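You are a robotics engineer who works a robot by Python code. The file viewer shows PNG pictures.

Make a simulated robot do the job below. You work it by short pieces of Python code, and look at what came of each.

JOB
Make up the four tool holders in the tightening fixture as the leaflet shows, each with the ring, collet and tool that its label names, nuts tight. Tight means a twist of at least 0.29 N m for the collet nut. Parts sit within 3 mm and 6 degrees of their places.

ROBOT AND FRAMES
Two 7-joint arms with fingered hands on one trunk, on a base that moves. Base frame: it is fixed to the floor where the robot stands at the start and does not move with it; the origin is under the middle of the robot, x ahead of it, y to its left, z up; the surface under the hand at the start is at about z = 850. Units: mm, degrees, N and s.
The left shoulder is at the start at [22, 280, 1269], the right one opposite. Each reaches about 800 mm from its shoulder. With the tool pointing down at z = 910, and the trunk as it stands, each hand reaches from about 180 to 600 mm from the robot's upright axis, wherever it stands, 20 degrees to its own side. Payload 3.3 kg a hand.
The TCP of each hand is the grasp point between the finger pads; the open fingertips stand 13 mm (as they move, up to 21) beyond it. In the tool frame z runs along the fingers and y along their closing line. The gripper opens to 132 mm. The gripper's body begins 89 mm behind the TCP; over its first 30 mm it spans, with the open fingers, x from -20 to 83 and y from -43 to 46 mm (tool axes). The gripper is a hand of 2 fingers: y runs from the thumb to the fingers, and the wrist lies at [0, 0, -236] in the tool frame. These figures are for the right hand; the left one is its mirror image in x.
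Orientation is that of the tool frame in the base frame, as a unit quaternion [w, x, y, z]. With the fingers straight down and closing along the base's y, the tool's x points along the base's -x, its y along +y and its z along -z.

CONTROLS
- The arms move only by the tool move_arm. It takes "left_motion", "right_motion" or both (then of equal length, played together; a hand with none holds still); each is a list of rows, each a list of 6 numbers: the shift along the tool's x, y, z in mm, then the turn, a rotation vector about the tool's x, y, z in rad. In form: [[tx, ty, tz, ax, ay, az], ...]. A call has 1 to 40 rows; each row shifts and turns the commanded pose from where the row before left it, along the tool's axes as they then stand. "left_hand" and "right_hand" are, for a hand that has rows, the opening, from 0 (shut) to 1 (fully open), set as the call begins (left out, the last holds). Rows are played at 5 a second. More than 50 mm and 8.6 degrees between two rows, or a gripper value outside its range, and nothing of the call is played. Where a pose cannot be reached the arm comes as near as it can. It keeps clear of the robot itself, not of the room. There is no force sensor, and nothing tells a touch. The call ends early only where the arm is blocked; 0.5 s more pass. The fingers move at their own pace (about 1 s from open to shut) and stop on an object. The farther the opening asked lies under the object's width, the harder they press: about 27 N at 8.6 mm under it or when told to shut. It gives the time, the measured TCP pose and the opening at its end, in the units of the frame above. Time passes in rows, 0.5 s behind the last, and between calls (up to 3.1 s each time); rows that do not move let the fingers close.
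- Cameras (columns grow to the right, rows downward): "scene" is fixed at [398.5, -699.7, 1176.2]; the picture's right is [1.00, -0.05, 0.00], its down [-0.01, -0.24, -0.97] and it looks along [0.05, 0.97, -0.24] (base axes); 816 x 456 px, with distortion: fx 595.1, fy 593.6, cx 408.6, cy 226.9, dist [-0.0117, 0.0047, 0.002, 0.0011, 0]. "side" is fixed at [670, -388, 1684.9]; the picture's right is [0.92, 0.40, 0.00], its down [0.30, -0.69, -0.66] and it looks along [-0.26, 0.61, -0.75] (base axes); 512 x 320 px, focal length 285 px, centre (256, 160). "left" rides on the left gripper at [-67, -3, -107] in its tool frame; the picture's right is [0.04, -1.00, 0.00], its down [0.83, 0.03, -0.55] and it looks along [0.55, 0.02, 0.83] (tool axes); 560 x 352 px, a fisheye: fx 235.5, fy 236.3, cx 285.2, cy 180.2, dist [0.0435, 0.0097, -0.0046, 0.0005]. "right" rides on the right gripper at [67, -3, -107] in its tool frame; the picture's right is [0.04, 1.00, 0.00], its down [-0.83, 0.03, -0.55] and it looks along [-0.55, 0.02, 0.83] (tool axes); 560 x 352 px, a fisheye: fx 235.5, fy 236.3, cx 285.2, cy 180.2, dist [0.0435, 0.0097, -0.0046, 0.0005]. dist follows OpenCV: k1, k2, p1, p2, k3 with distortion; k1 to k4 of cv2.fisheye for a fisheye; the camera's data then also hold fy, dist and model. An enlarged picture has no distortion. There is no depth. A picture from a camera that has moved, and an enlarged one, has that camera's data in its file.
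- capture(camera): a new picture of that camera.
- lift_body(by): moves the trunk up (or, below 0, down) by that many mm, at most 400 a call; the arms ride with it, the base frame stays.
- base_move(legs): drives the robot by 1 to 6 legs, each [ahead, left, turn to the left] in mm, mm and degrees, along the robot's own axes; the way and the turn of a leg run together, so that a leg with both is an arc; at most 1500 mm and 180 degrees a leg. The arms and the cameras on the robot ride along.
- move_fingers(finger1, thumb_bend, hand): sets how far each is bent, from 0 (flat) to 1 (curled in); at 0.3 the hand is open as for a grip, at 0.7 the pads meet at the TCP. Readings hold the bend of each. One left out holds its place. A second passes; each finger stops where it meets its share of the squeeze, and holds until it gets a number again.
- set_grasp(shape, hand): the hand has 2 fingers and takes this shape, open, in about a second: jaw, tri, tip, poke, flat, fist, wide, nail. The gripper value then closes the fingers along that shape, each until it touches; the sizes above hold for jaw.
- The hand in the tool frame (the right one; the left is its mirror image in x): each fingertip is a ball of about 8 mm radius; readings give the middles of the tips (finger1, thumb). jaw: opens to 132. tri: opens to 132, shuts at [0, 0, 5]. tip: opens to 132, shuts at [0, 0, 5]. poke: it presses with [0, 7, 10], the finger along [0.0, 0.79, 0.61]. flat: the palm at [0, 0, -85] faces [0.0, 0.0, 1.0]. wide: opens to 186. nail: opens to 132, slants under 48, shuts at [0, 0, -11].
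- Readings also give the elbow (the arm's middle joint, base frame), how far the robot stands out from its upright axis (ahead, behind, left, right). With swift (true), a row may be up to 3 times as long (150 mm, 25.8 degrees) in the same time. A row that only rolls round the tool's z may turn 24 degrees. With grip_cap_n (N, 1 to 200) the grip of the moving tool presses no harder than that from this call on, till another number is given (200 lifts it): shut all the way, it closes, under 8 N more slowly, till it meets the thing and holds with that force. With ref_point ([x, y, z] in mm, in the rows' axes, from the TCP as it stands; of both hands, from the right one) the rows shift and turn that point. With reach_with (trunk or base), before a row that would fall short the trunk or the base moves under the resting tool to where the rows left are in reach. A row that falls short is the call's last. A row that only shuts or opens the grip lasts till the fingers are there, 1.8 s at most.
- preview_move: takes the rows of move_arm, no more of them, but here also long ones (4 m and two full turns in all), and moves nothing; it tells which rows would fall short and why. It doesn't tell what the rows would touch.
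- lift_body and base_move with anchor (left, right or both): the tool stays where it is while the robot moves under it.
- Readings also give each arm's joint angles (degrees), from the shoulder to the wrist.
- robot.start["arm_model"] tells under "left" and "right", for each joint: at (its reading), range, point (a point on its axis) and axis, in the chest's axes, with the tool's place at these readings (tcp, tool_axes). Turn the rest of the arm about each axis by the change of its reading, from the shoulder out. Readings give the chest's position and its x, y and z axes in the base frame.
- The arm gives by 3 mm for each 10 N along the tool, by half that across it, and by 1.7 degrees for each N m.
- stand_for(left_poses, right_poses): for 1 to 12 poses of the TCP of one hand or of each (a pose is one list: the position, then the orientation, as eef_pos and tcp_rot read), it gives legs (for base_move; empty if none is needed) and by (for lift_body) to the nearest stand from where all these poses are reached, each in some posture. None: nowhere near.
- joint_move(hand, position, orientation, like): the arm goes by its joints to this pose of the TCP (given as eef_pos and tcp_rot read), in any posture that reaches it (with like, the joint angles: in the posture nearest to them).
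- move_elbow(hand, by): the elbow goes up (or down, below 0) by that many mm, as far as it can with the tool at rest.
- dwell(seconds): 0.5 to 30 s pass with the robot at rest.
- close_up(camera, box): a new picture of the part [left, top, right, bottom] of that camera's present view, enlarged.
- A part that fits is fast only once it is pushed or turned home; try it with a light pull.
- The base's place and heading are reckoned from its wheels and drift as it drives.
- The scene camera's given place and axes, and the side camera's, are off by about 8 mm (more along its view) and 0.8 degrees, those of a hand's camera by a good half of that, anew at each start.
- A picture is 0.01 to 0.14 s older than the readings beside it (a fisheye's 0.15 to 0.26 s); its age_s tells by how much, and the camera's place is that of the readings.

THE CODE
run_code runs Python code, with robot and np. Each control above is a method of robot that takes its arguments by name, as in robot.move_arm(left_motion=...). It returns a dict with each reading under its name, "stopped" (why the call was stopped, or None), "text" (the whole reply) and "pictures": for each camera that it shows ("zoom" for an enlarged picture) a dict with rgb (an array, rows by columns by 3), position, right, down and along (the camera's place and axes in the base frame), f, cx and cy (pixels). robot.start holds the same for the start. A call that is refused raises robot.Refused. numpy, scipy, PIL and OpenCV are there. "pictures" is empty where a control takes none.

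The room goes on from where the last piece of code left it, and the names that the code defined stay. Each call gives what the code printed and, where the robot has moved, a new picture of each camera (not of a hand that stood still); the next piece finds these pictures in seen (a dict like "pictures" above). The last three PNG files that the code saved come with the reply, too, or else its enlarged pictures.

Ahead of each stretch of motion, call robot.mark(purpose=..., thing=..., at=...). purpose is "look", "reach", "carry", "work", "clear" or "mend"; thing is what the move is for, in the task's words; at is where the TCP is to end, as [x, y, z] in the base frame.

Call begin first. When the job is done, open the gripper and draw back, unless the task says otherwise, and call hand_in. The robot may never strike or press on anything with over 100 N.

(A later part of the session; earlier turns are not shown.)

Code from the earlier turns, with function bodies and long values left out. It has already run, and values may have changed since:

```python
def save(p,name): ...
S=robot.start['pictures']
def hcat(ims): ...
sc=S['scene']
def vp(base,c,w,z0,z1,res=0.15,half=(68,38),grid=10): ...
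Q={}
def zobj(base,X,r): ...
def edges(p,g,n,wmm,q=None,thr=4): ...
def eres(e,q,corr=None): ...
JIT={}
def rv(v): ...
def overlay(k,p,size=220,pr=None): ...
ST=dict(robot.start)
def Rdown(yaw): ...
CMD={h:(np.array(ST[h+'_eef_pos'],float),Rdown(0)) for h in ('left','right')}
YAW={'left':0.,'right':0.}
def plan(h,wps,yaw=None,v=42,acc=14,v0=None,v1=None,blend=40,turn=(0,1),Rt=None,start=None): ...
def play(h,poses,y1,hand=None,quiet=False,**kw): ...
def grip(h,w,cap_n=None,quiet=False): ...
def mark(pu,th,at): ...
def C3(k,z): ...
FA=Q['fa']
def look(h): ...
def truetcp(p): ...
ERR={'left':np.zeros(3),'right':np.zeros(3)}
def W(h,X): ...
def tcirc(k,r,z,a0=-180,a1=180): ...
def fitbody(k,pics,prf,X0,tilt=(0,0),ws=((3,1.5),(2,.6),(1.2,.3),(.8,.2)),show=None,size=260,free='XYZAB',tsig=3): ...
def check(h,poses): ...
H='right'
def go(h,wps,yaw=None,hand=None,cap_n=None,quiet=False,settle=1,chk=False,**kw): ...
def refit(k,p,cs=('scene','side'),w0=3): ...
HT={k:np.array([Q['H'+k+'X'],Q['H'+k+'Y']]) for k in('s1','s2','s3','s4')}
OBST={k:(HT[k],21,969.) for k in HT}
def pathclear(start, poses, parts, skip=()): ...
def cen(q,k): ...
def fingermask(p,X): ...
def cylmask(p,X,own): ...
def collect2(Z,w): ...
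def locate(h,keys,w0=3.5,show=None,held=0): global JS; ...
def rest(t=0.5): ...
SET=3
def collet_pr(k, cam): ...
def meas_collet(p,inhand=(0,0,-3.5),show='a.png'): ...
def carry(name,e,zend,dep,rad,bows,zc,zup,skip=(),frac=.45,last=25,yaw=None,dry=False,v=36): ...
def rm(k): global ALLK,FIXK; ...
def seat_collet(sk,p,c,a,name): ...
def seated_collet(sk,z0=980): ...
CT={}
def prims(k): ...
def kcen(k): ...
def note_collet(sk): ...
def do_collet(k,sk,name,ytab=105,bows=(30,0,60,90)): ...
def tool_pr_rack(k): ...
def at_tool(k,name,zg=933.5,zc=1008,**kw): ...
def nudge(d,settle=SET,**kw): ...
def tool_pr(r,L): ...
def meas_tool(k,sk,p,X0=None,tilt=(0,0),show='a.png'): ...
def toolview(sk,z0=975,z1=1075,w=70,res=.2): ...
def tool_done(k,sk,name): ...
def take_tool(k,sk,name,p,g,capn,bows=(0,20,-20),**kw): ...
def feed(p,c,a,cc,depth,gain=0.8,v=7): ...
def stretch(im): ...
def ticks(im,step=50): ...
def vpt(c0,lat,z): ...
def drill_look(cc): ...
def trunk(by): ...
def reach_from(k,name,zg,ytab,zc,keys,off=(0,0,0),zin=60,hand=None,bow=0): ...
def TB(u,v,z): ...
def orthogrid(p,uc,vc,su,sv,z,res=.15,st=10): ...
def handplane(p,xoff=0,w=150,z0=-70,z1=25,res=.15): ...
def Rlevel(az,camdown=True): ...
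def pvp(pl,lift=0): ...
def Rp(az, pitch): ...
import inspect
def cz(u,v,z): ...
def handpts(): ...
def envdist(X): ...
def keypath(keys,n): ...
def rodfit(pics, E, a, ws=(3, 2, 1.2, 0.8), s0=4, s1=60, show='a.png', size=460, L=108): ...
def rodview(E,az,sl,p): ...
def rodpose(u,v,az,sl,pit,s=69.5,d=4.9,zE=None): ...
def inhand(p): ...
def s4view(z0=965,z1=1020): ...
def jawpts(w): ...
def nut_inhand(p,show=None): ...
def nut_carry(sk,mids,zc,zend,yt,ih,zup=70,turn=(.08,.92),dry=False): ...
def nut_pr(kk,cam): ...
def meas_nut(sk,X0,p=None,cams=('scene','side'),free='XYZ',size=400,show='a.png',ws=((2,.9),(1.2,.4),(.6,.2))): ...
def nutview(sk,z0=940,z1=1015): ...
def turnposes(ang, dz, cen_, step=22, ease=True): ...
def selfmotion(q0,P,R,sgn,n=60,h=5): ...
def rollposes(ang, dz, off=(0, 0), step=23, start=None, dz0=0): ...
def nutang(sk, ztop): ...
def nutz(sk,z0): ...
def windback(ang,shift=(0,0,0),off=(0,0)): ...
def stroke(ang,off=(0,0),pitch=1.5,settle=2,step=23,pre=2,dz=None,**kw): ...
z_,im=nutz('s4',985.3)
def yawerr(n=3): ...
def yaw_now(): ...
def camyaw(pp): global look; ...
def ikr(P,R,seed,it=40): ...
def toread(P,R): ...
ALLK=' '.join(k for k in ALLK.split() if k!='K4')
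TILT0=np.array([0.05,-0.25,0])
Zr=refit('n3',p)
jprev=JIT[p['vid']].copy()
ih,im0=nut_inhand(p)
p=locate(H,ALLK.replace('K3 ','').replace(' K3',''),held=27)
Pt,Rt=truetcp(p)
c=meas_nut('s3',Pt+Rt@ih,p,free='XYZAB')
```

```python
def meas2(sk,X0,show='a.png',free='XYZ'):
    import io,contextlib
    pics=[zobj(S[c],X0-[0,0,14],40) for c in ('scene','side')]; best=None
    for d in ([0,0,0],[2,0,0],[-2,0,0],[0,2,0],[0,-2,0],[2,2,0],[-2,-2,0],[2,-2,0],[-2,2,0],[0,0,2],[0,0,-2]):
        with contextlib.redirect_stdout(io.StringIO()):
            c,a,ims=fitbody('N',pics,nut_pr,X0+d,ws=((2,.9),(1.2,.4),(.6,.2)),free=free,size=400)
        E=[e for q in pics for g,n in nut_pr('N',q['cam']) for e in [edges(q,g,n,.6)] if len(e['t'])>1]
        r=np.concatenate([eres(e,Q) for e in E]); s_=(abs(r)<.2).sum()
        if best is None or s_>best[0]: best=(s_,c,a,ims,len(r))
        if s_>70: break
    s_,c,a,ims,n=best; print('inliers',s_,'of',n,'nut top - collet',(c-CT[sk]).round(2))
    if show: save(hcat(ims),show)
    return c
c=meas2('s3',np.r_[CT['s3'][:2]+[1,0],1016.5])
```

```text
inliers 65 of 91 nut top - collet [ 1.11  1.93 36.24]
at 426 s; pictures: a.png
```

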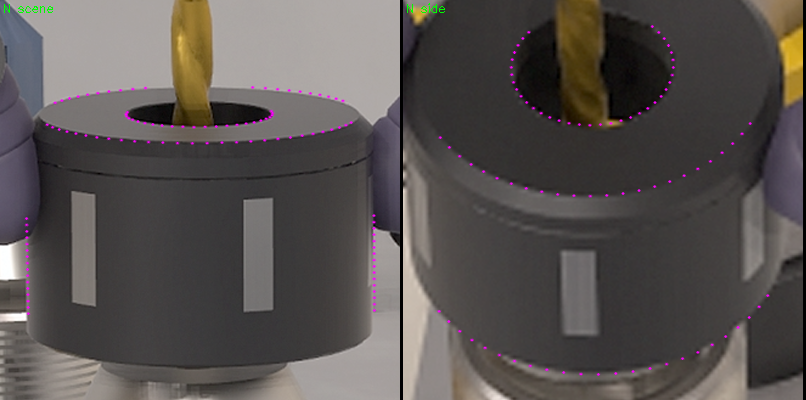

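```python
def lower(d,dz,v=6):
    P,R=CMD[H]; ps,_=plan(H,[P-[0,0,dz]],v=v,acc=2.5,v0=1.5,v1=1.5)
    ps=[(a+np.r_[d[:2],0]*min(1,(i+1)/2),R) for i,(a,b) in enumerate(ps)]; assert check(H,ps)
    play(H,ps+[ps[-1]]*2,YAW[H])
ERR[H]=c-CMD[H][1]@ih-CMD[H][0]; print(ERR[H])
d=HT['s3']-c[:2]; lower(d,c[2]-1002.5)
c=meas2('s3',np.r_[HT['s3'],1002.5]); print(c[:2]-HT['s3'])
```

```text
[-0.69  1.94  1.19]
right t 427.1 err [ 1.13 -4.34  0.47] rot [ 0.02  0.34 -0.06] w 44.0 j [  92.   59. -123.  134.  -65.  -21. -152.] 
inliers 62 of 90 nut top - collet [ 0.49 -0.01 21.69]
[-0.   -0.37]
at 427 s; pictures: scene, right, side, a.png
```

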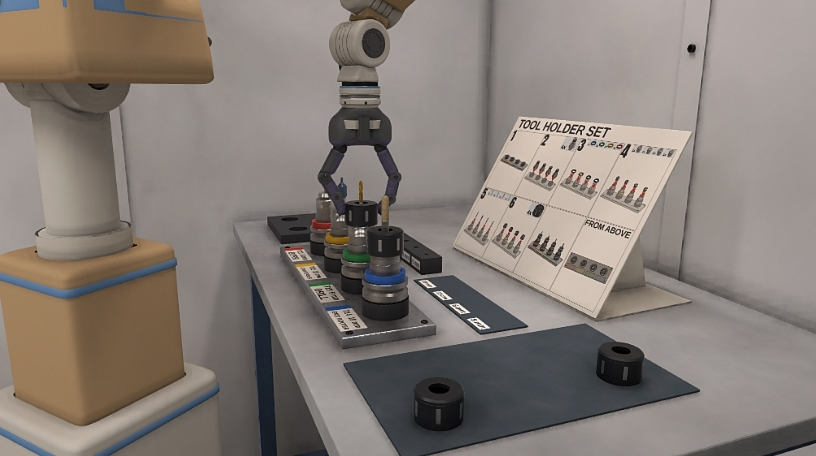

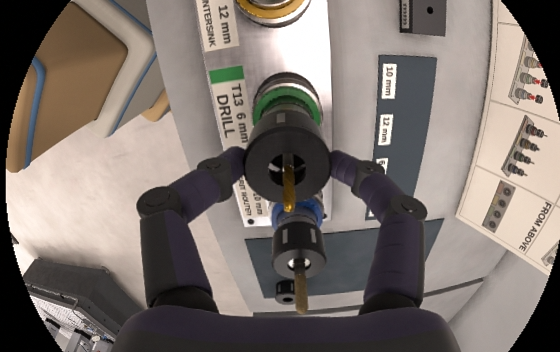

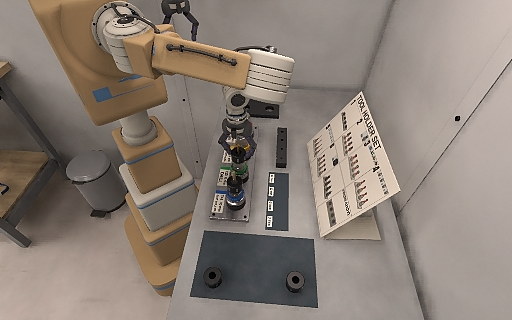

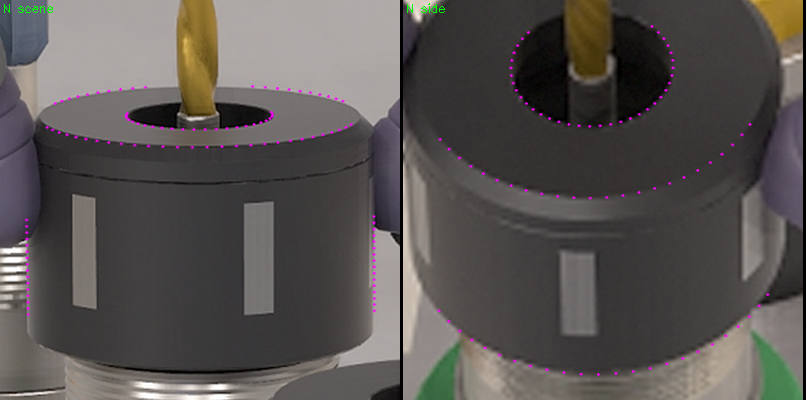

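```python
def inhand_z():
    q=look(H); JIT[q['vid']]=np.zeros(6); return nut_inhand(q)[0].round(2)
i_a=inhand_z(); f_a=ST['right_fingertips']; z_a=ST['right_eef_pos'][2]; ha=vp(sc,HT['s3'],110,960,1110,.3,(110,62),10)
mark('work','collet nut',np.r_[HT['s3'],980])
lower(np.array([0,0.3]),c[2]-989.7+7,v=5)
i_b=inhand_z(); print(i_a,i_b,f_a,ST['right_fingertips'],z_a-ST['right_eef_pos'][2],'of',c[2]-989.7+7)
hb=vp(sc,HT['s3'],110,960-12.15,1110-12.15,.3,(110,62),10)
c2=meas2('s3',np.r_[HT['s3'],989.7],show='b.png'); save(hcat([ha,hb]),'a.png')
```

```text
right t 428.6 err [-0.67 -4.73  6.23] rot [0.11 0.26 0.01] w 44.5 j [  89.   58. -123.  131.  -63.  -23. -155.] 
[ 0.98  0.41 -6.91] [  5.45   0.14 -13.8 ] [[0.2, 29.9, 4.2], [0.3, -28.3, 4.3]] [[0.6, 28.5, 4.1], [0.3, -28.7, 2.9]] 13.399999999999977 of 19.162611184421394
inliers 68 of 87 nut top - collet [0.51 0.69 9.33]
at 429 s; pictures: scene, right, side, b.png, a.png
```

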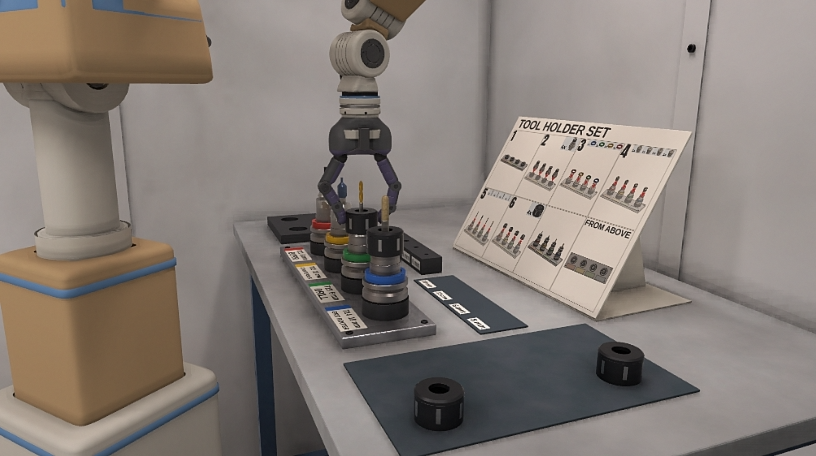

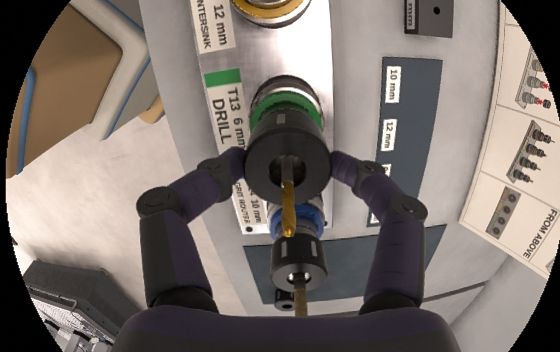

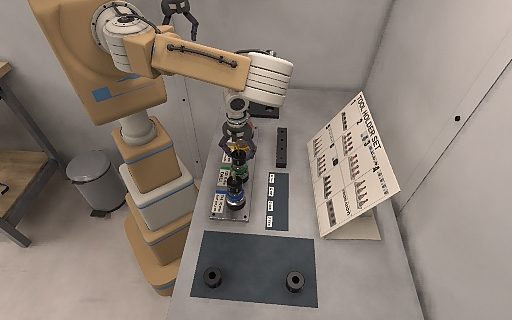

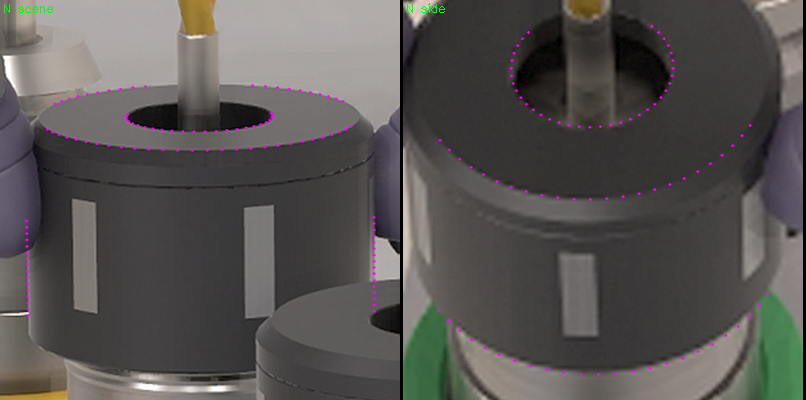

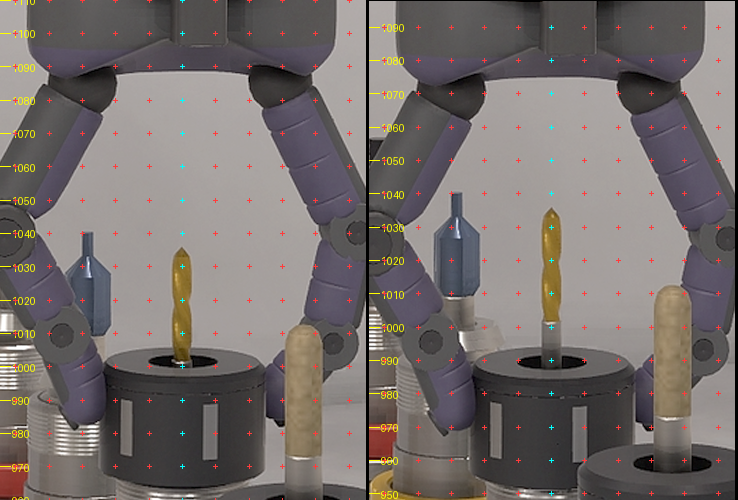

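```python
exec(inspect.getsource(nutang).replace("CT[sk][:2]","HT[sk]").replace("CT[sk][0]","HT[sk][0]").replace("CT[sk][1]","HT[sk][1]").replace("np.arange(ztop-26,ztop-17,.5)","np.arange(ztop-17,ztop-11,.5)"))
exec(inspect.getsource(nutz).replace("CT[sk][:2]","HT[sk]"))
A0=nutang('s3',989.6); print(A0,nutz('s3',989.6)[0])
poses=rollposes(318,1.3,(0,0),dz0=-4.5); assert check(H,poses)
play(H,poses+[poses[-1]]*1,YAW[H]-318); print(ST['right_fingertips'])
z_,im=nutz('s3',988.3); print(nutang('s3',z_),z_,'expected',(A0-318)%60); save(hcat([im,nutview('s3')]),'a.png')
```

```text
51.1 989.57
Traceback (most recent call last):
  File "code184", line 5, in <module>
    play(H,poses+[poses[-1]]*1,YAW[H]-318); print(ST['right_fingertips'])
    ~~~~^^^^^^^^^^^^^^^^^^^^^^^^^^^^^^^^^^
  File "code15", line 55, in play
    r=robot.move_arm(**a,**kw); took(r); CMD[h]=poses[i:i+40][-1]; LOG.append(r['text'])
Refused: row 1 steps farther than a row can; nothing moved
at 429 s; pictures: scene, side, 2251_zoom.png, 2252_zoom.png
```

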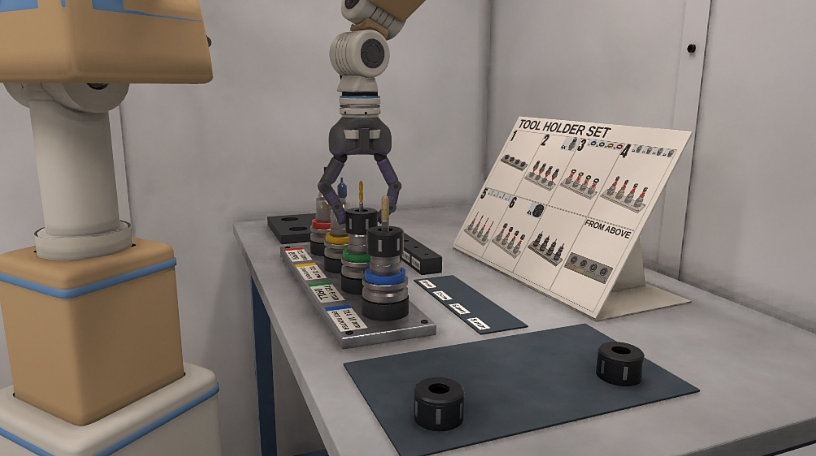

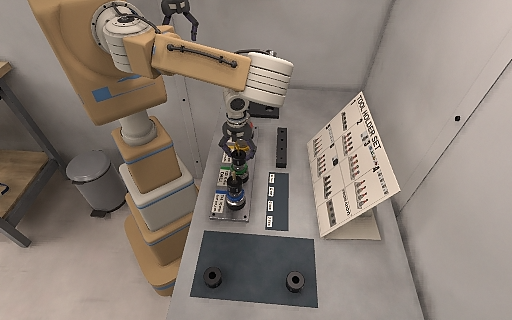

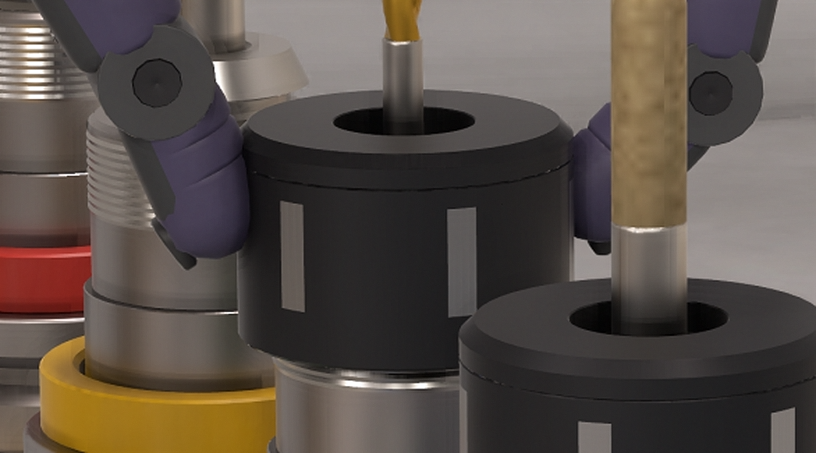

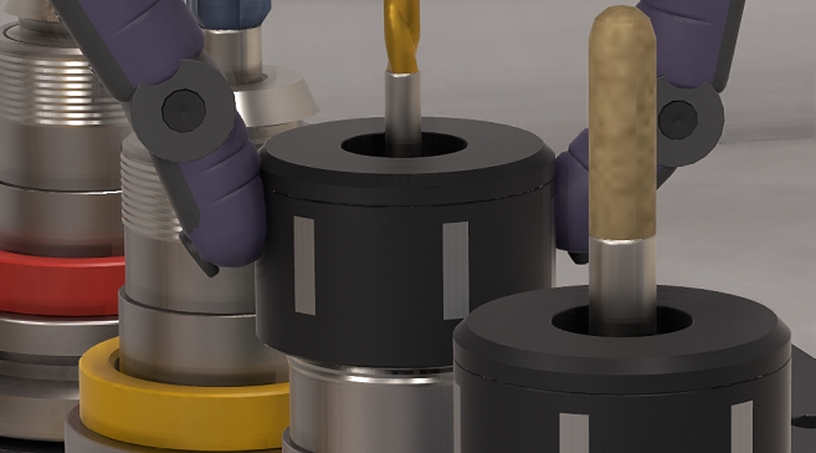

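```python
P,R=CMD[H]; p0=(P+[0,0,4.3],R@rv([0,0,6]))
poses=[p0]+rollposes(312,1.3,(0,0),start=p0); assert check(H,poses)
play(H,poses+[poses[-1]]*1,YAW[H]-318); print(ST['right_fingertips'])
z_,im=nutz('s3',988.3); A1=nutang('s3',z_); print(A1,z_,'expected',(A0-318)%60); save(hcat([im,nutview('s3')]),'a.png')
```

```text
right t 432.2 err [ 0.02 -4.33  1.93] rot [-0.09 -0.22 -0.02] w 44.5 j [  82.   60. -115.  131.  -68.  -24.  163.] 
[[0.6, 28.5, 4.1], [0.3, -28.7, 2.9]]
33.6 988.28 expected 33.10000000000002
at 432 s; pictures: scene, right, side, a.png
```

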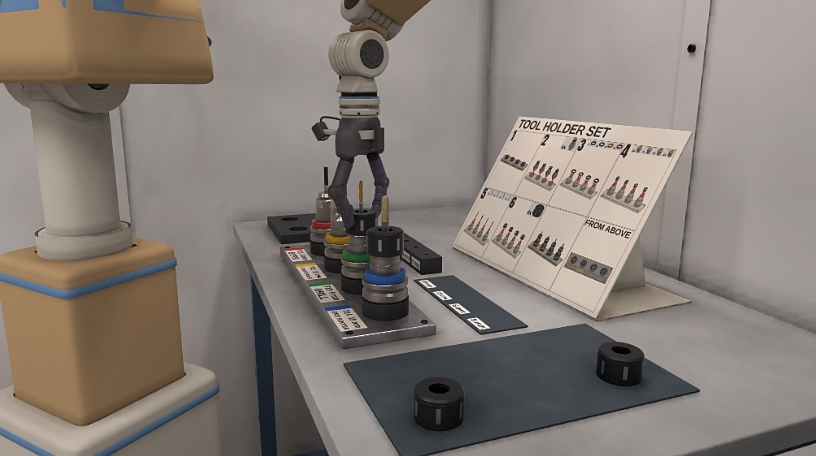

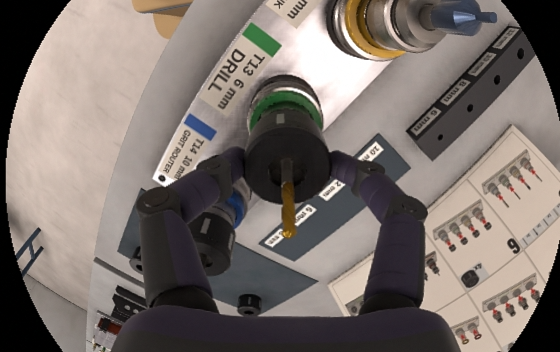

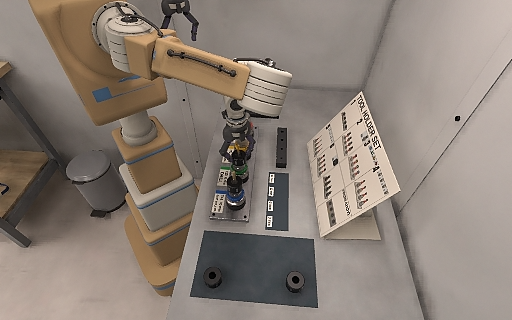

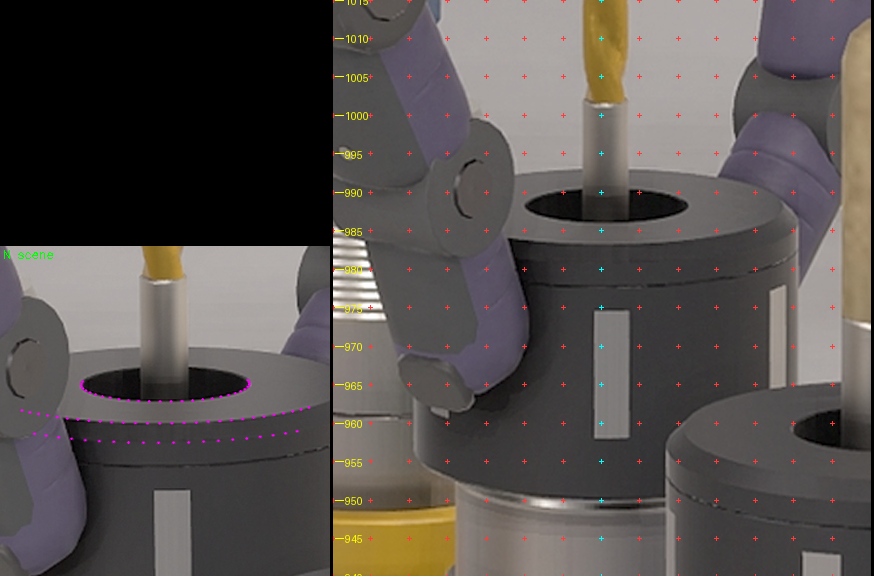

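```python
def nut_off(zrel):
    import io,contextlib
    q=look(H); JIT[q['vid']]=np.zeros(6); Pt,Rt=truetcp(q); ph=zobj(q,Pt+Rt@np.array([0,0,zrel]),32); best=None
    prf=lambda kk,cam:[(tcirc(kk,10.5,0,-125,125),22),(tcirc(kk,23,0,-70,70),16),(tcirc(kk,23,0,115,160),7),(tcirc(kk,23,0,200,245),7)]
    for d in ([0,0,0],[1.5,0,0],[-1.5,0,0],[0,1.5,0],[0,-1.5,0],[3,0,0],[-3,0,0]):
        with contextlib.redirect_stdout(io.StringIO()):
            c,a,_=fitbody('N',[ph],prf,Pt+Rt@(np.array([0,0,zrel])+d),ws=((1.6,.8),(1,.4)),free='XY')
            c,a,ims=fitbody('N',[ph],prf,c,ws=((.9,.3),(.5,.2)),free='XYZ',size=330)
        r=np.concatenate([eres(edges(ph,g,n,.5),Q) for g,n in prf('N','right')]); s_=(abs(r)<.15).sum()
        if best is None or s_>best[0]: best=(s_,Rt.T@(c-Pt),ims[0])
        if s_>42: break
    print('nut in hand',best[1].round(2),'inl',best[0]); return best[1],best[2]
def cycle(sk,ang,z,Aprev,up=0.):
    windback(ang,(0,0,up)); oh,im=nut_off(-6.5); a_=nutang(sk,z)
    off=oh[:2] if np.linalg.norm(oh[:2])<3 else (0,0)
    stroke(ang,np.array(off)*.7,settle=1); z2,_=nutz(sk,z-1.5*ang/360); A=nutang(sk,z2)
    lag=(A-(a_-ang)+30)%60-30; print(sk,'before',Aprev,a_,'after',A,'lag',round(lag,1),'z',z2); return z2,A,im
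z_,A2,im1=cycle('s3',326,z_,A1,1.0)
z_,A3,im2=cycle('s3',326,z_,A2)
save(hcat([im1,im2,nutview('s3')]),'a.png')
```

```text
right t 436.7 err [-0.18 -4.53  1.43] rot [0.02 0.34 0.03] w 60.1 j [  88.   59. -123.  132.  -64.  -23. -163.] 
nut in hand [ 0.97  1.44 -7.26] inl 28
right t 441.6 err [ 0.15 -4.89  0.69] rot [-0.01  0.36  0.2 ] w 43.8 j [  83.   60. -115.  131.  -68.  -23.  163.] 
s3 before 33.6 33.6 after 7.9 lag 0.3 z 986.98
right t 446.1 err [ 0.15 -4.89  0.69] rot [-0.08  0.41  0.35] w 61.5 j [  88.   59. -123.  131.  -63.  -23. -164.] 
nut in hand [ 2.29  0.5  -7.67] inl 25
right t 450.9 err [-1.04 -5.17  1.34] rot [-0.02 -0.   -0.02] w 43.2 j [  81.   60. -114.  130.  -68.  -24.  162.] 
s3 before 7.9 7.9 after 42.1 lag 0.2 z 985.73
at 451 s; pictures: scene, right, side, a.png
```

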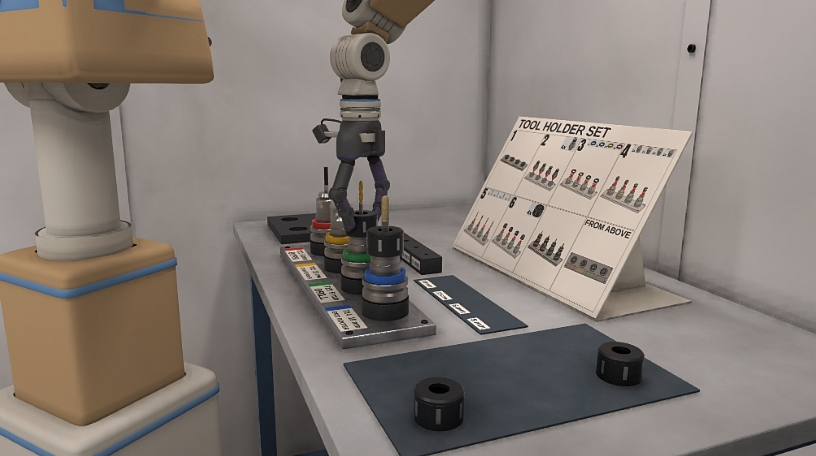

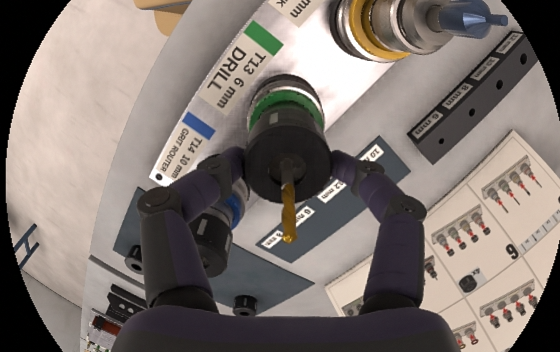

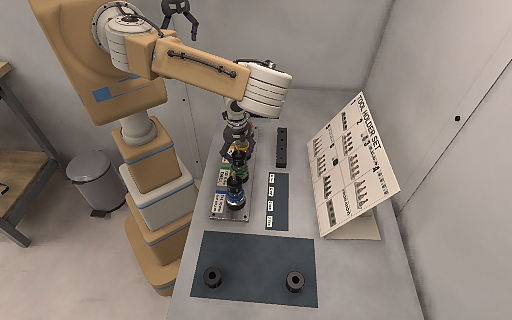

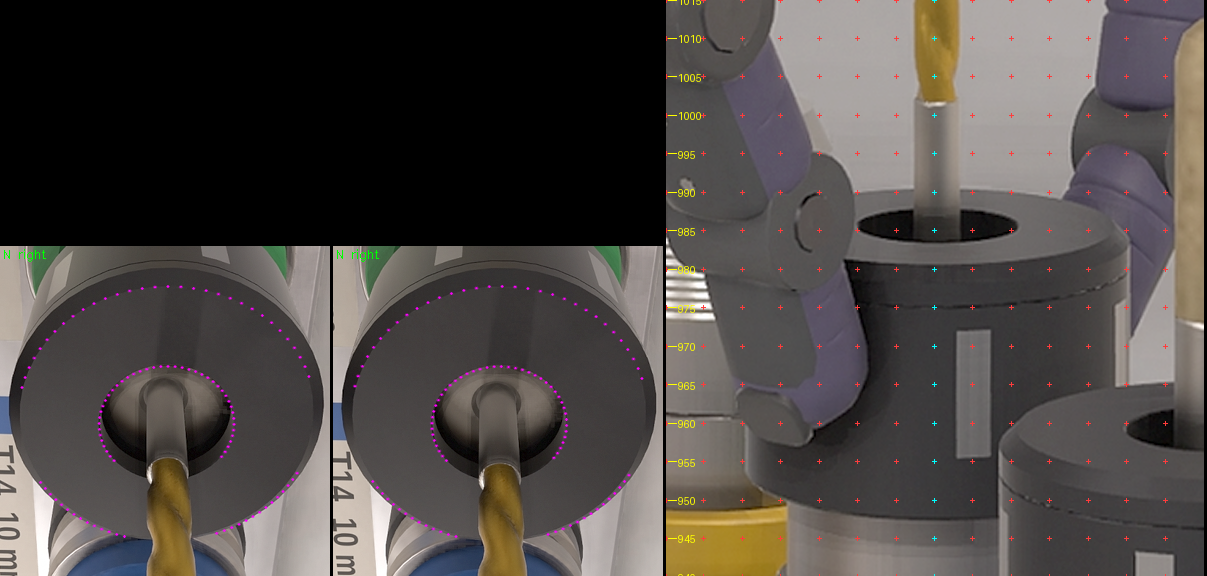

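```python
P,R=CMD[H]; windback(146,R@np.array([2.0,.5,0])+[0,0,1.0]); oh,im=nut_off(-6.5); a_=nutang('s3',985.7); print(a_,ST['right_fingertips'])
save(hcat([im,nutview('s3')]),'a.png')
```

```text
right t 453.7 err [-0.33 -3.88 -0.35] rot [-0.23 -0.19  0.19] w 60.9 j [  83.   59. -117.  131.  -67.  -24.   17.] 
nut in hand [-0.07 -0.03 -6.19] inl 41
42.1 [[0.8, 37.5, 4.9], [-0.5, -38.6, 4.0]]
at 454 s; pictures: scene, right, side, a.png
```

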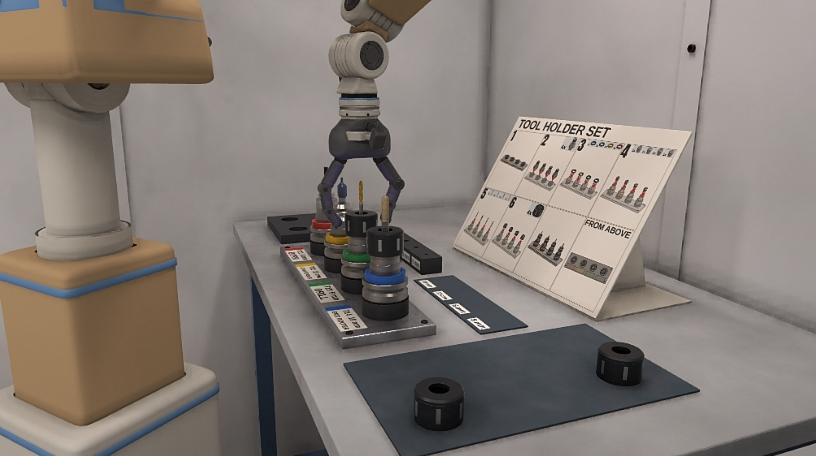

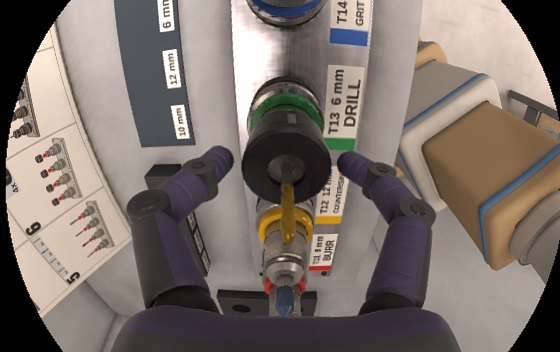

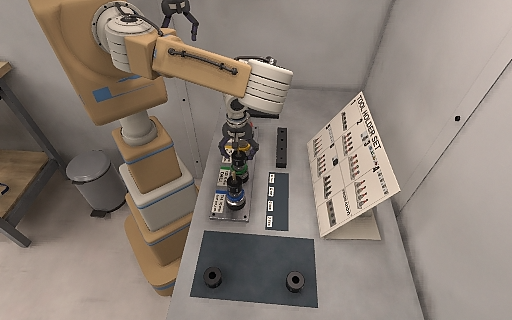

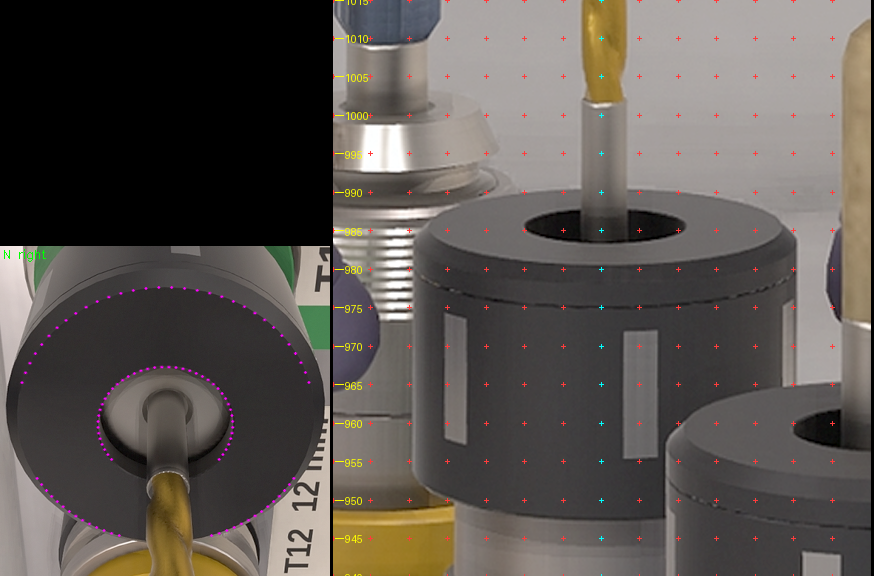

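```python
def tighten(sk,free,slip=35,a_=None):
    P,R=CMD[H]; n=max(1,int(np.ceil((free-8)/21))); w=np.ones(n); w[0]=.6 if n>1 else 1
    angs=list(np.cumsum(w)/w.sum()*(free-8)) if free>10 else []
    a=angs[-1] if angs else 0; tot=free+slip; m=int(np.ceil((tot-a)/9)); angs+=list(np.linspace(a,tot,m+1)[1:])
    if max(np.diff([0]+angs))>23.5:
        n+=1; w=np.ones(n); w[0]=.6; angs=list(np.cumsum(w)/w.sum()*(free-8))+list(np.linspace(free-8,tot,m+1)[1:])
    ps=[(P,R)]*2+[(P+R[:,2]*1.5*min(x,free)/360,R@rv([0,0,x])) for x in angs]; assert check(H,ps)
    mark('work','collet nut',np.r_[HT[sk],979]); play(H,ps,YAW[H]-tot,hand=0.0); y1=yaw_now()
    oh,im=nut_off(-6.2); v1=nutview(sk)
    mark('clear','collet nut',CMD[H][0]); P,R=CMD[H]; play(H,[(P,R)],YAW[H],hand=66/132,quiet=True); y2=yaw_now()
    z,_=nutz(sk,985.2); A=nutang(sk,985.2); print('loaded',y1,'open',y2,'z',z,'angle',A,'turned (mod 60)',round((a_-A)%60,1),'hand',tot%60)
    save(hcat([im,v1,nutview(sk)]),'a.png'); OBST['N'+sk[1]]=(HT[sk],25,985.2); return A
A4=tighten('s3',111,35,a_); print(A0,A4)
```

```text
right t 457.4 err [ 0.67 -4.19 -0.89] rot [-0.16 -0.08  0.09] w 43.8 j [  83.   59. -115.  131.  -68.  -23.  163.] 
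nut in hand [-0.23 -0.15 -6.45] inl 24
loaded (np.float64(-36.68), np.float64(-36.72), np.float64(163.4)) open (np.float64(-36.78), np.float64(-36.72), np.float64(163.5)) z 985.14 angle 19.6 turned (mod 60) 22.5 hand 26
51.1 19.6
at 459 s; pictures: scene, right, side, a.png
```

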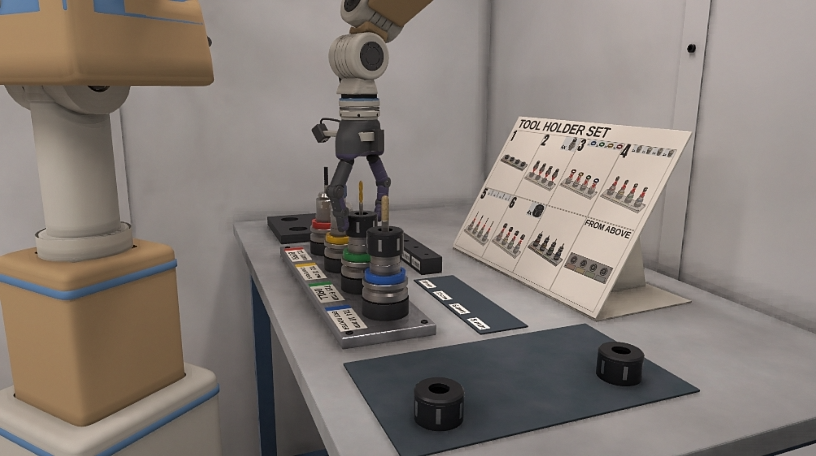

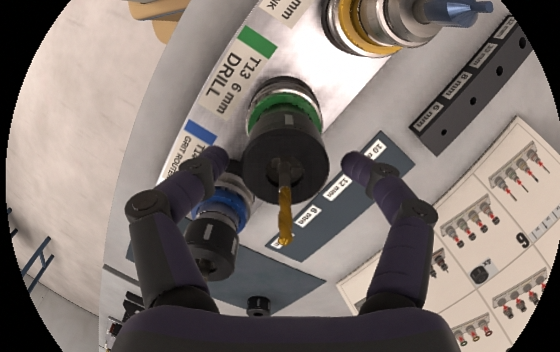

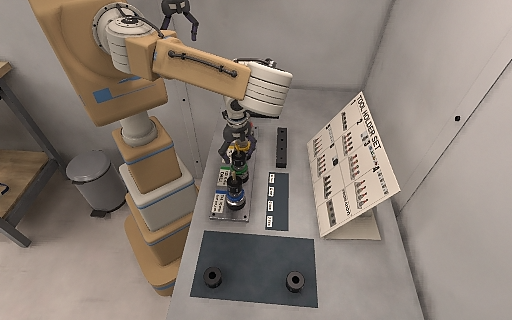

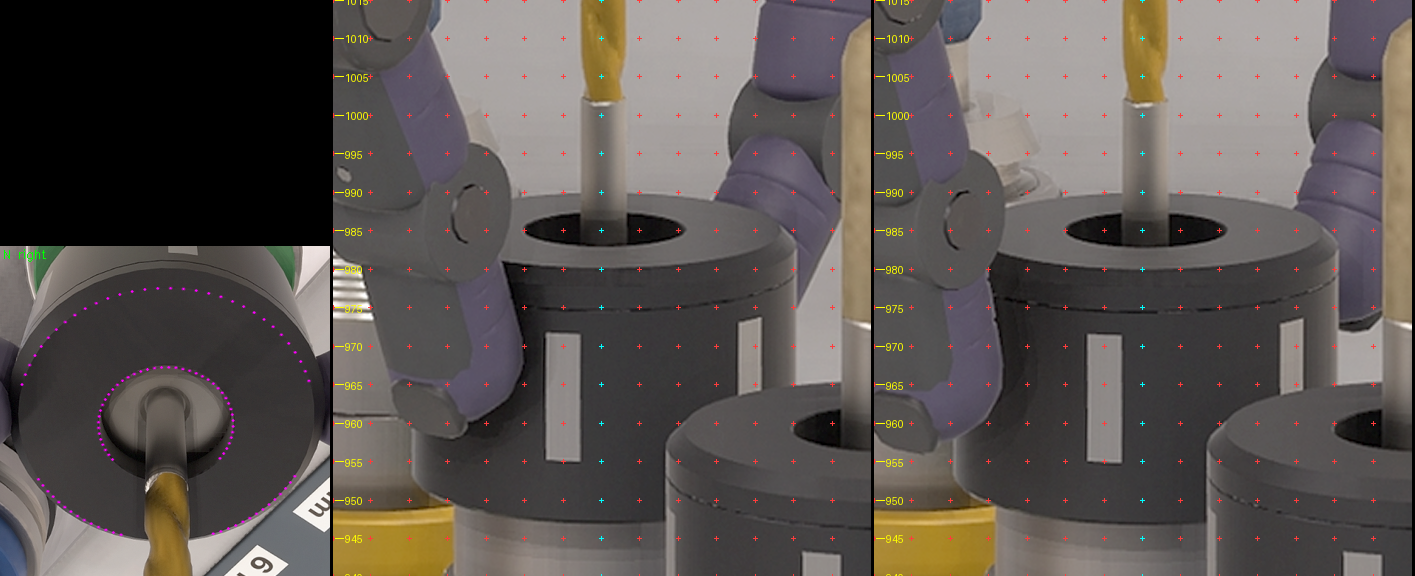

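```python
WO=66/132; windback(50,(0,0,0)); WO=61/132; oh,im=nut_off(-6.3); a_=nutang('s3',985.15); print(a_)
A5=tighten('s3',0,50,a_)
```

```text
right t 460.0 err [-0.13 -4.28 -0.19] rot [0.06 0.26 0.14] w 65.8 j [  83.   60. -116.  131.  -67.  -23.  113.] 
nut in hand [ 0.14 -0.37 -6.24] inl 33
19.6
right t 462.8 err [ 0.17 -4.38 -0.49] rot [-0.05  0.25  0.92] w 44.2 j [  82.   60. -114.  130.  -68.  -24.  162.] 
nut in hand [-0.31 -0.28 -6.03] inl 28
loaded (np.float64(-35.81), np.float64(-35.89), np.float64(161.5)) open (np.float64(-36.82), np.float64(-36.83), np.float64(162.5)) z 985.13 angle 51.1 turned (mod 60) 28.5 hand 50
at 464 s; pictures: scene, side, a.png
```

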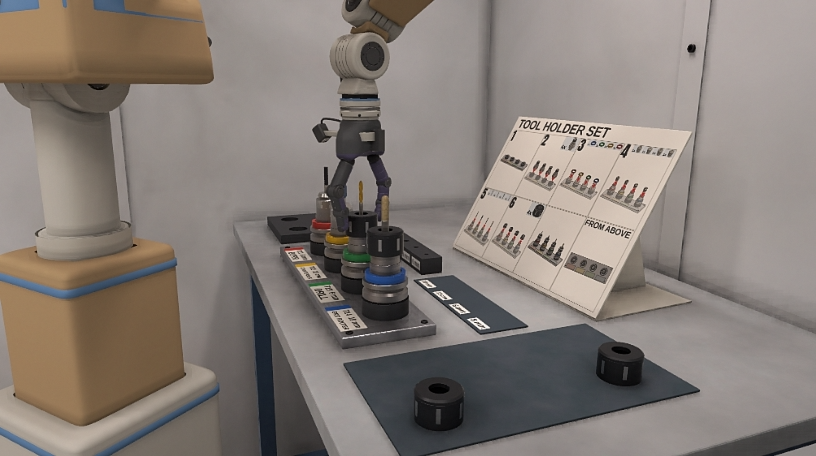

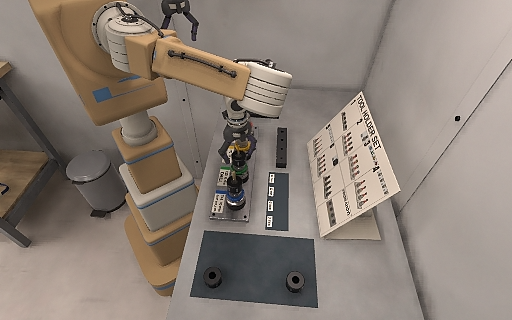

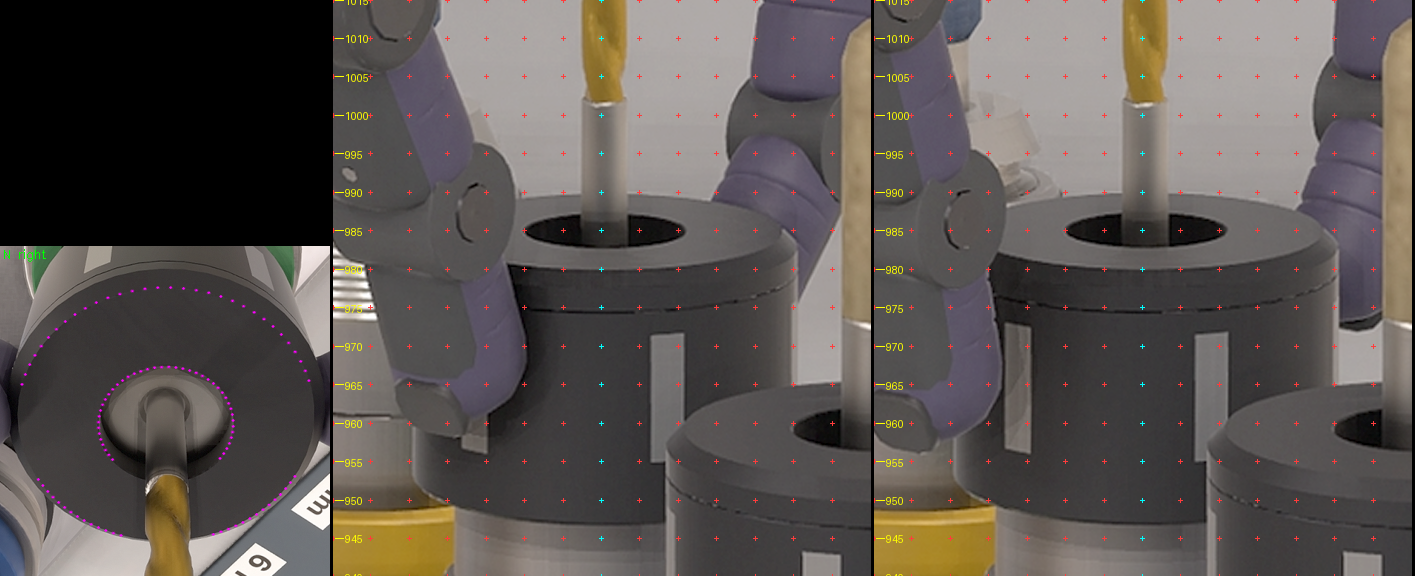

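```python
ALLK=' '.join(k for k in ALLK.split() if k!='K3'); print(ALLK, YAW[H]-FA)
def nut_reach(k,mids,zup,yt,dry=False,turn=(.12,.85)):
    P=CMD[H][0]; dst=W(H,C3(k,880))
    poses,y1=plan(H,[np.r_[P[:2],zup]]+[W(H,TB(*m)) for m in mids]+[dst+[0,0,55],dst],yaw=FA+yt,Rt=TILT0,v=38,acc=10,v0=6,v1=2.5,blend=[14]+[60]*len(mids)+[30],turn=turn)
    dense=[(a+(b-a)*f,Ra) for (a,Ra),(b,_) in zip(poses[:-1],poses[1:]) for f in (0,.5)]
    ds=[envdist(a+ERR[H]+jawpts(66)@Ra.T) for a,Ra in dense]; print(len(poses),min(ds[4:-8]),[d_[0] for d_ in ds[:14]])
    ok=check(H,poses)
    if dry or not ok: return ok
    mark('reach','collet nut',C3(k,880)); play(H,poses+[poses[-1]]*SET,y1); return True
ERR[H]=np.array([-1.5,0.5,0.3])
print(nut_reach('n2',[(75,-150,1058),(30,-340,1000)],1062,100,dry=True))
```

```text
s1 s2 s3 s4 L1 L2 L3 L4 w0 w1 w2 w3 K1 K2 n2 n4 -56.00000000000003
28 (19.2, 'Ts4') [9.0, 9.1, 16.8, 23.0, 26.0, 26.1, 26.2, 24.6, 24.1, 26.7, 27.7, 23.5, 23.1, 20.6]
True
at 464 s; pictures: scene, side
```

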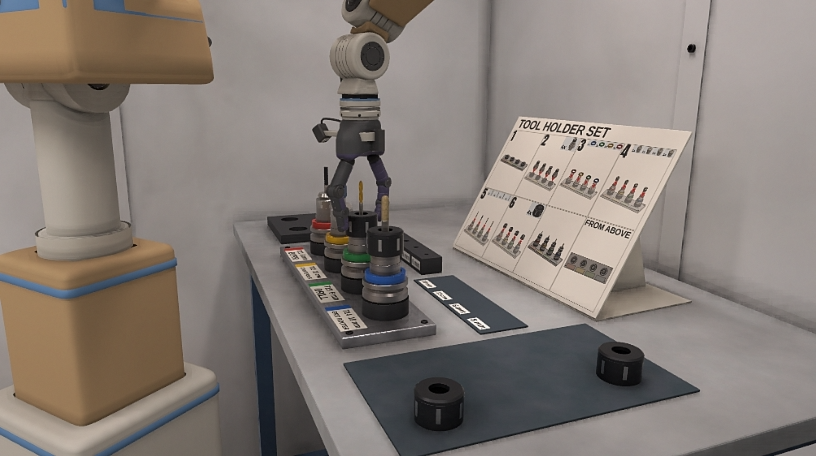

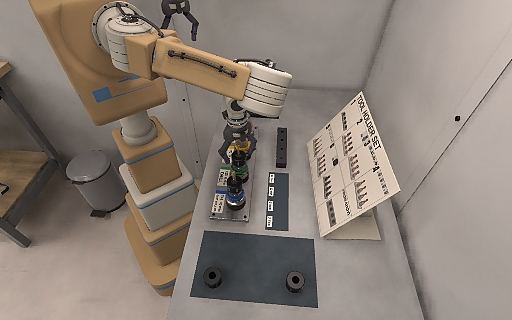

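```python
assert nut_reach('n2',[(75,-150,1058),(30,-340,1000)],1062,100)
p=locate(H,' '.join(k for k in ALLK.split() if k!='n2'),w0=4,held=0); Pt,Rt=truetcp(p); print(Rt.T@(C3('n2',885)-Pt),ST['right_fingertips'])
oh,im=nut_off(-5.3); save(im,'a.png')
```

```text
28 (19.2, 'Ts4') [9.0, 9.1, 16.8, 23.0, 26.0, 26.1, 26.2, 24.6, 24.1, 26.7, 27.7, 23.5, 23.1, 20.6]
right t 470.2 err [-1.21 -4.94 -0.4 ] rot [0.11 0.29 0.15] w 65.9 j [ 109.  132. -146.   88.  -48.  -11. -103.] 
loc tries 7 n 28 med 0.06 jit [-0.04  0.05 -0.03  2.2   1.89  2.4 ] true [ 455.68 -166.63  880.23] err [-2.51  1.06  0.53] tilt [0.11 0.33 0.07]
[ 0.96 -0.61 -4.77] [[0.3, 40.9, 5.0], [0.3, -42.2, 4.0]]
nut in hand [ 0.37 -0.14 -4.65] inl 46
at 470 s; pictures: scene, right, side, a.png
```

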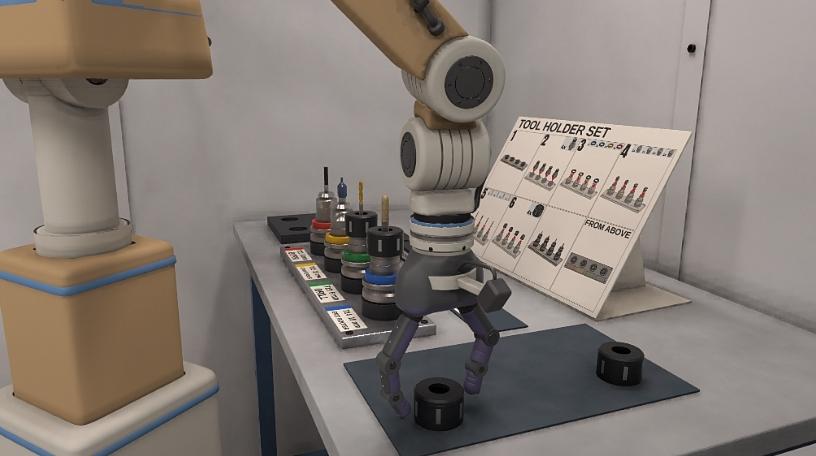

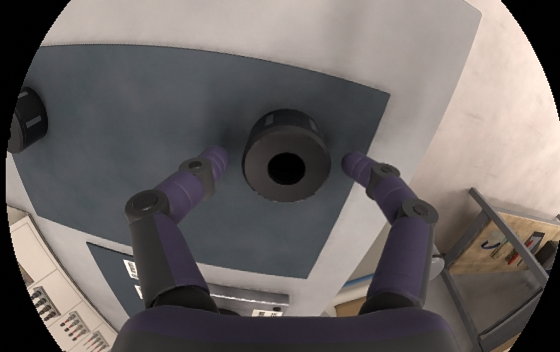

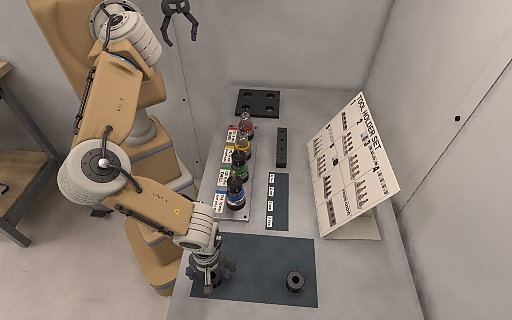

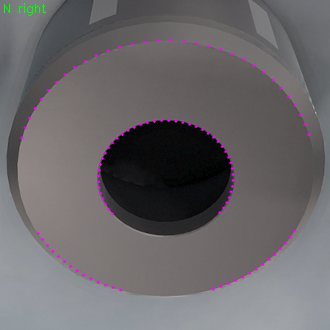

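```python
grip(H,0.0,cap_n=200); ih,im=nut_off(-5); rm('n2'); save(im,'a.png')
ERR[H]=np.array([-1.0,1.2,0.8])
for tn in ((.08,.92),(.2,.95)):
    print(nut_carry('s2',[(60,-300,1000),(95,-100,1050),(70,40,1061)],1061,1025,270,ih,dry=True,turn=tn))
```

```text
right t 471.7 err [-0.81 -4.84 -0.8 ] rot [0.11 0.29 0.15] w 43.9 j [ 109.  132. -146.   88.  -48.  -11. -103.] 
nut in hand [ 0.29 -0.35 -4.67] inl 46
32 (23.6, 'N4') (5.0, 'Ts2')
True
34 (23.0, 'N4') (5.0, 'Ts2')
True
at 472 s; pictures: scene, right, side, a.png
```

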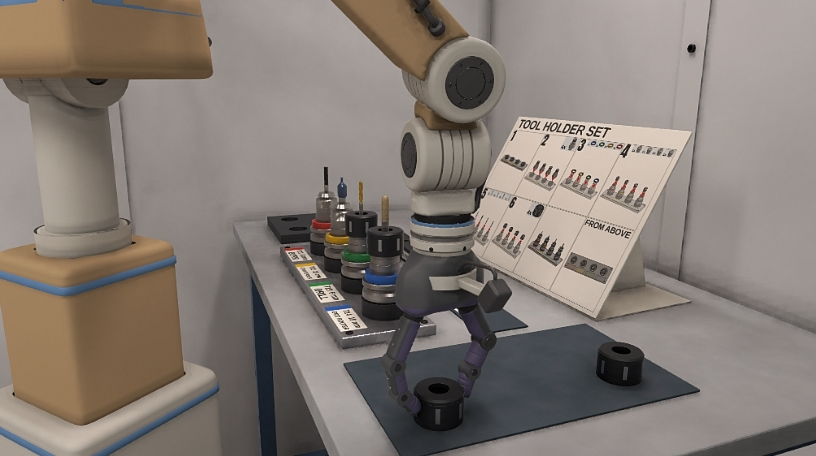

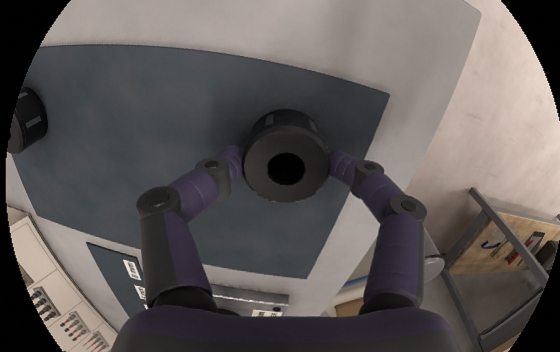

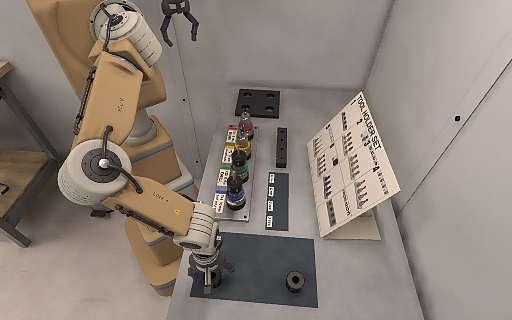

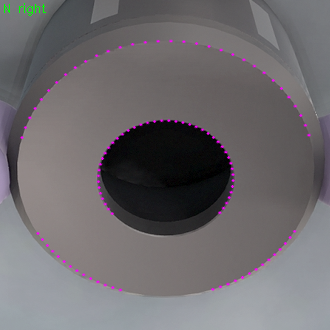

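```python
def carry_poses(sk,mids,zc,zend,yt,ih,zup=70,turn=(.08,.92)):
    P=CMD[H][0]; Rf=rv(TILT0)@Rdown(FA+yt); e=W(H,np.r_[HT[sk],zend]-Rf@np.r_[ih[:2],0])
    p1,y1=plan(H,[P+[0,0,zup]]+[W(H,TB(*m)) for m in mids]+[np.r_[e[:2],zc+1],np.r_[e[:2],zc-4]],yaw=FA+yt,Rt=TILT0,v=36,acc=8,v0=3,v1=6,blend=[40]+[60]*len(mids)+[8],turn=turn)
    p2,_=plan(H,[e],v=13,acc=5,v0=6,v1=2.5,start=p1[-1]); return p1+p2,y1
def full_preview(poses,roll):
    Pe,Re=poses[-1]; Pd=np.r_[Pe[:2],977.]
    ps=poses[:30]+[poses[-1],(Pd,Re)]+[(Pd,Re@rv([0,0,roll*f])) for f in (.25,.5,.75,1)]
    return check(H,ps)
poses,y1=carry_poses('s2',[(60,-300,1000),(95,-100,1050),(70,40,1061)],1061,1025,272,ih)
ok=check(H,poses) and full_preview(poses,318); print(ok,pathclear(poses[3][0],poses[3:],[(25,28),(42,13)],skip=('s2','s2f','Ts2')))
assert ok
mark('carry','collet nut',np.r_[HT['s2'],985]); play(H,poses+[poses[-1]]*SET,y1)
c=meas2('s2',np.r_[HT['s2'],1029.7]); print(c[:2]-HT['s2'])
```

```text
True (23.5, 'N4')
right t 478.8 err [ 1.04 -4.1   0.9 ] rot [-0.02  0.09 -0.15] w 43.7 j [  94.   37. -115.  122.  -69.  -10. -150.] 
inliers 53 of 86 nut top - collet [ 0.88  1.15 49.68]
[1.36 1.15]
at 479 s; pictures: scene, right, side, a.png
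```

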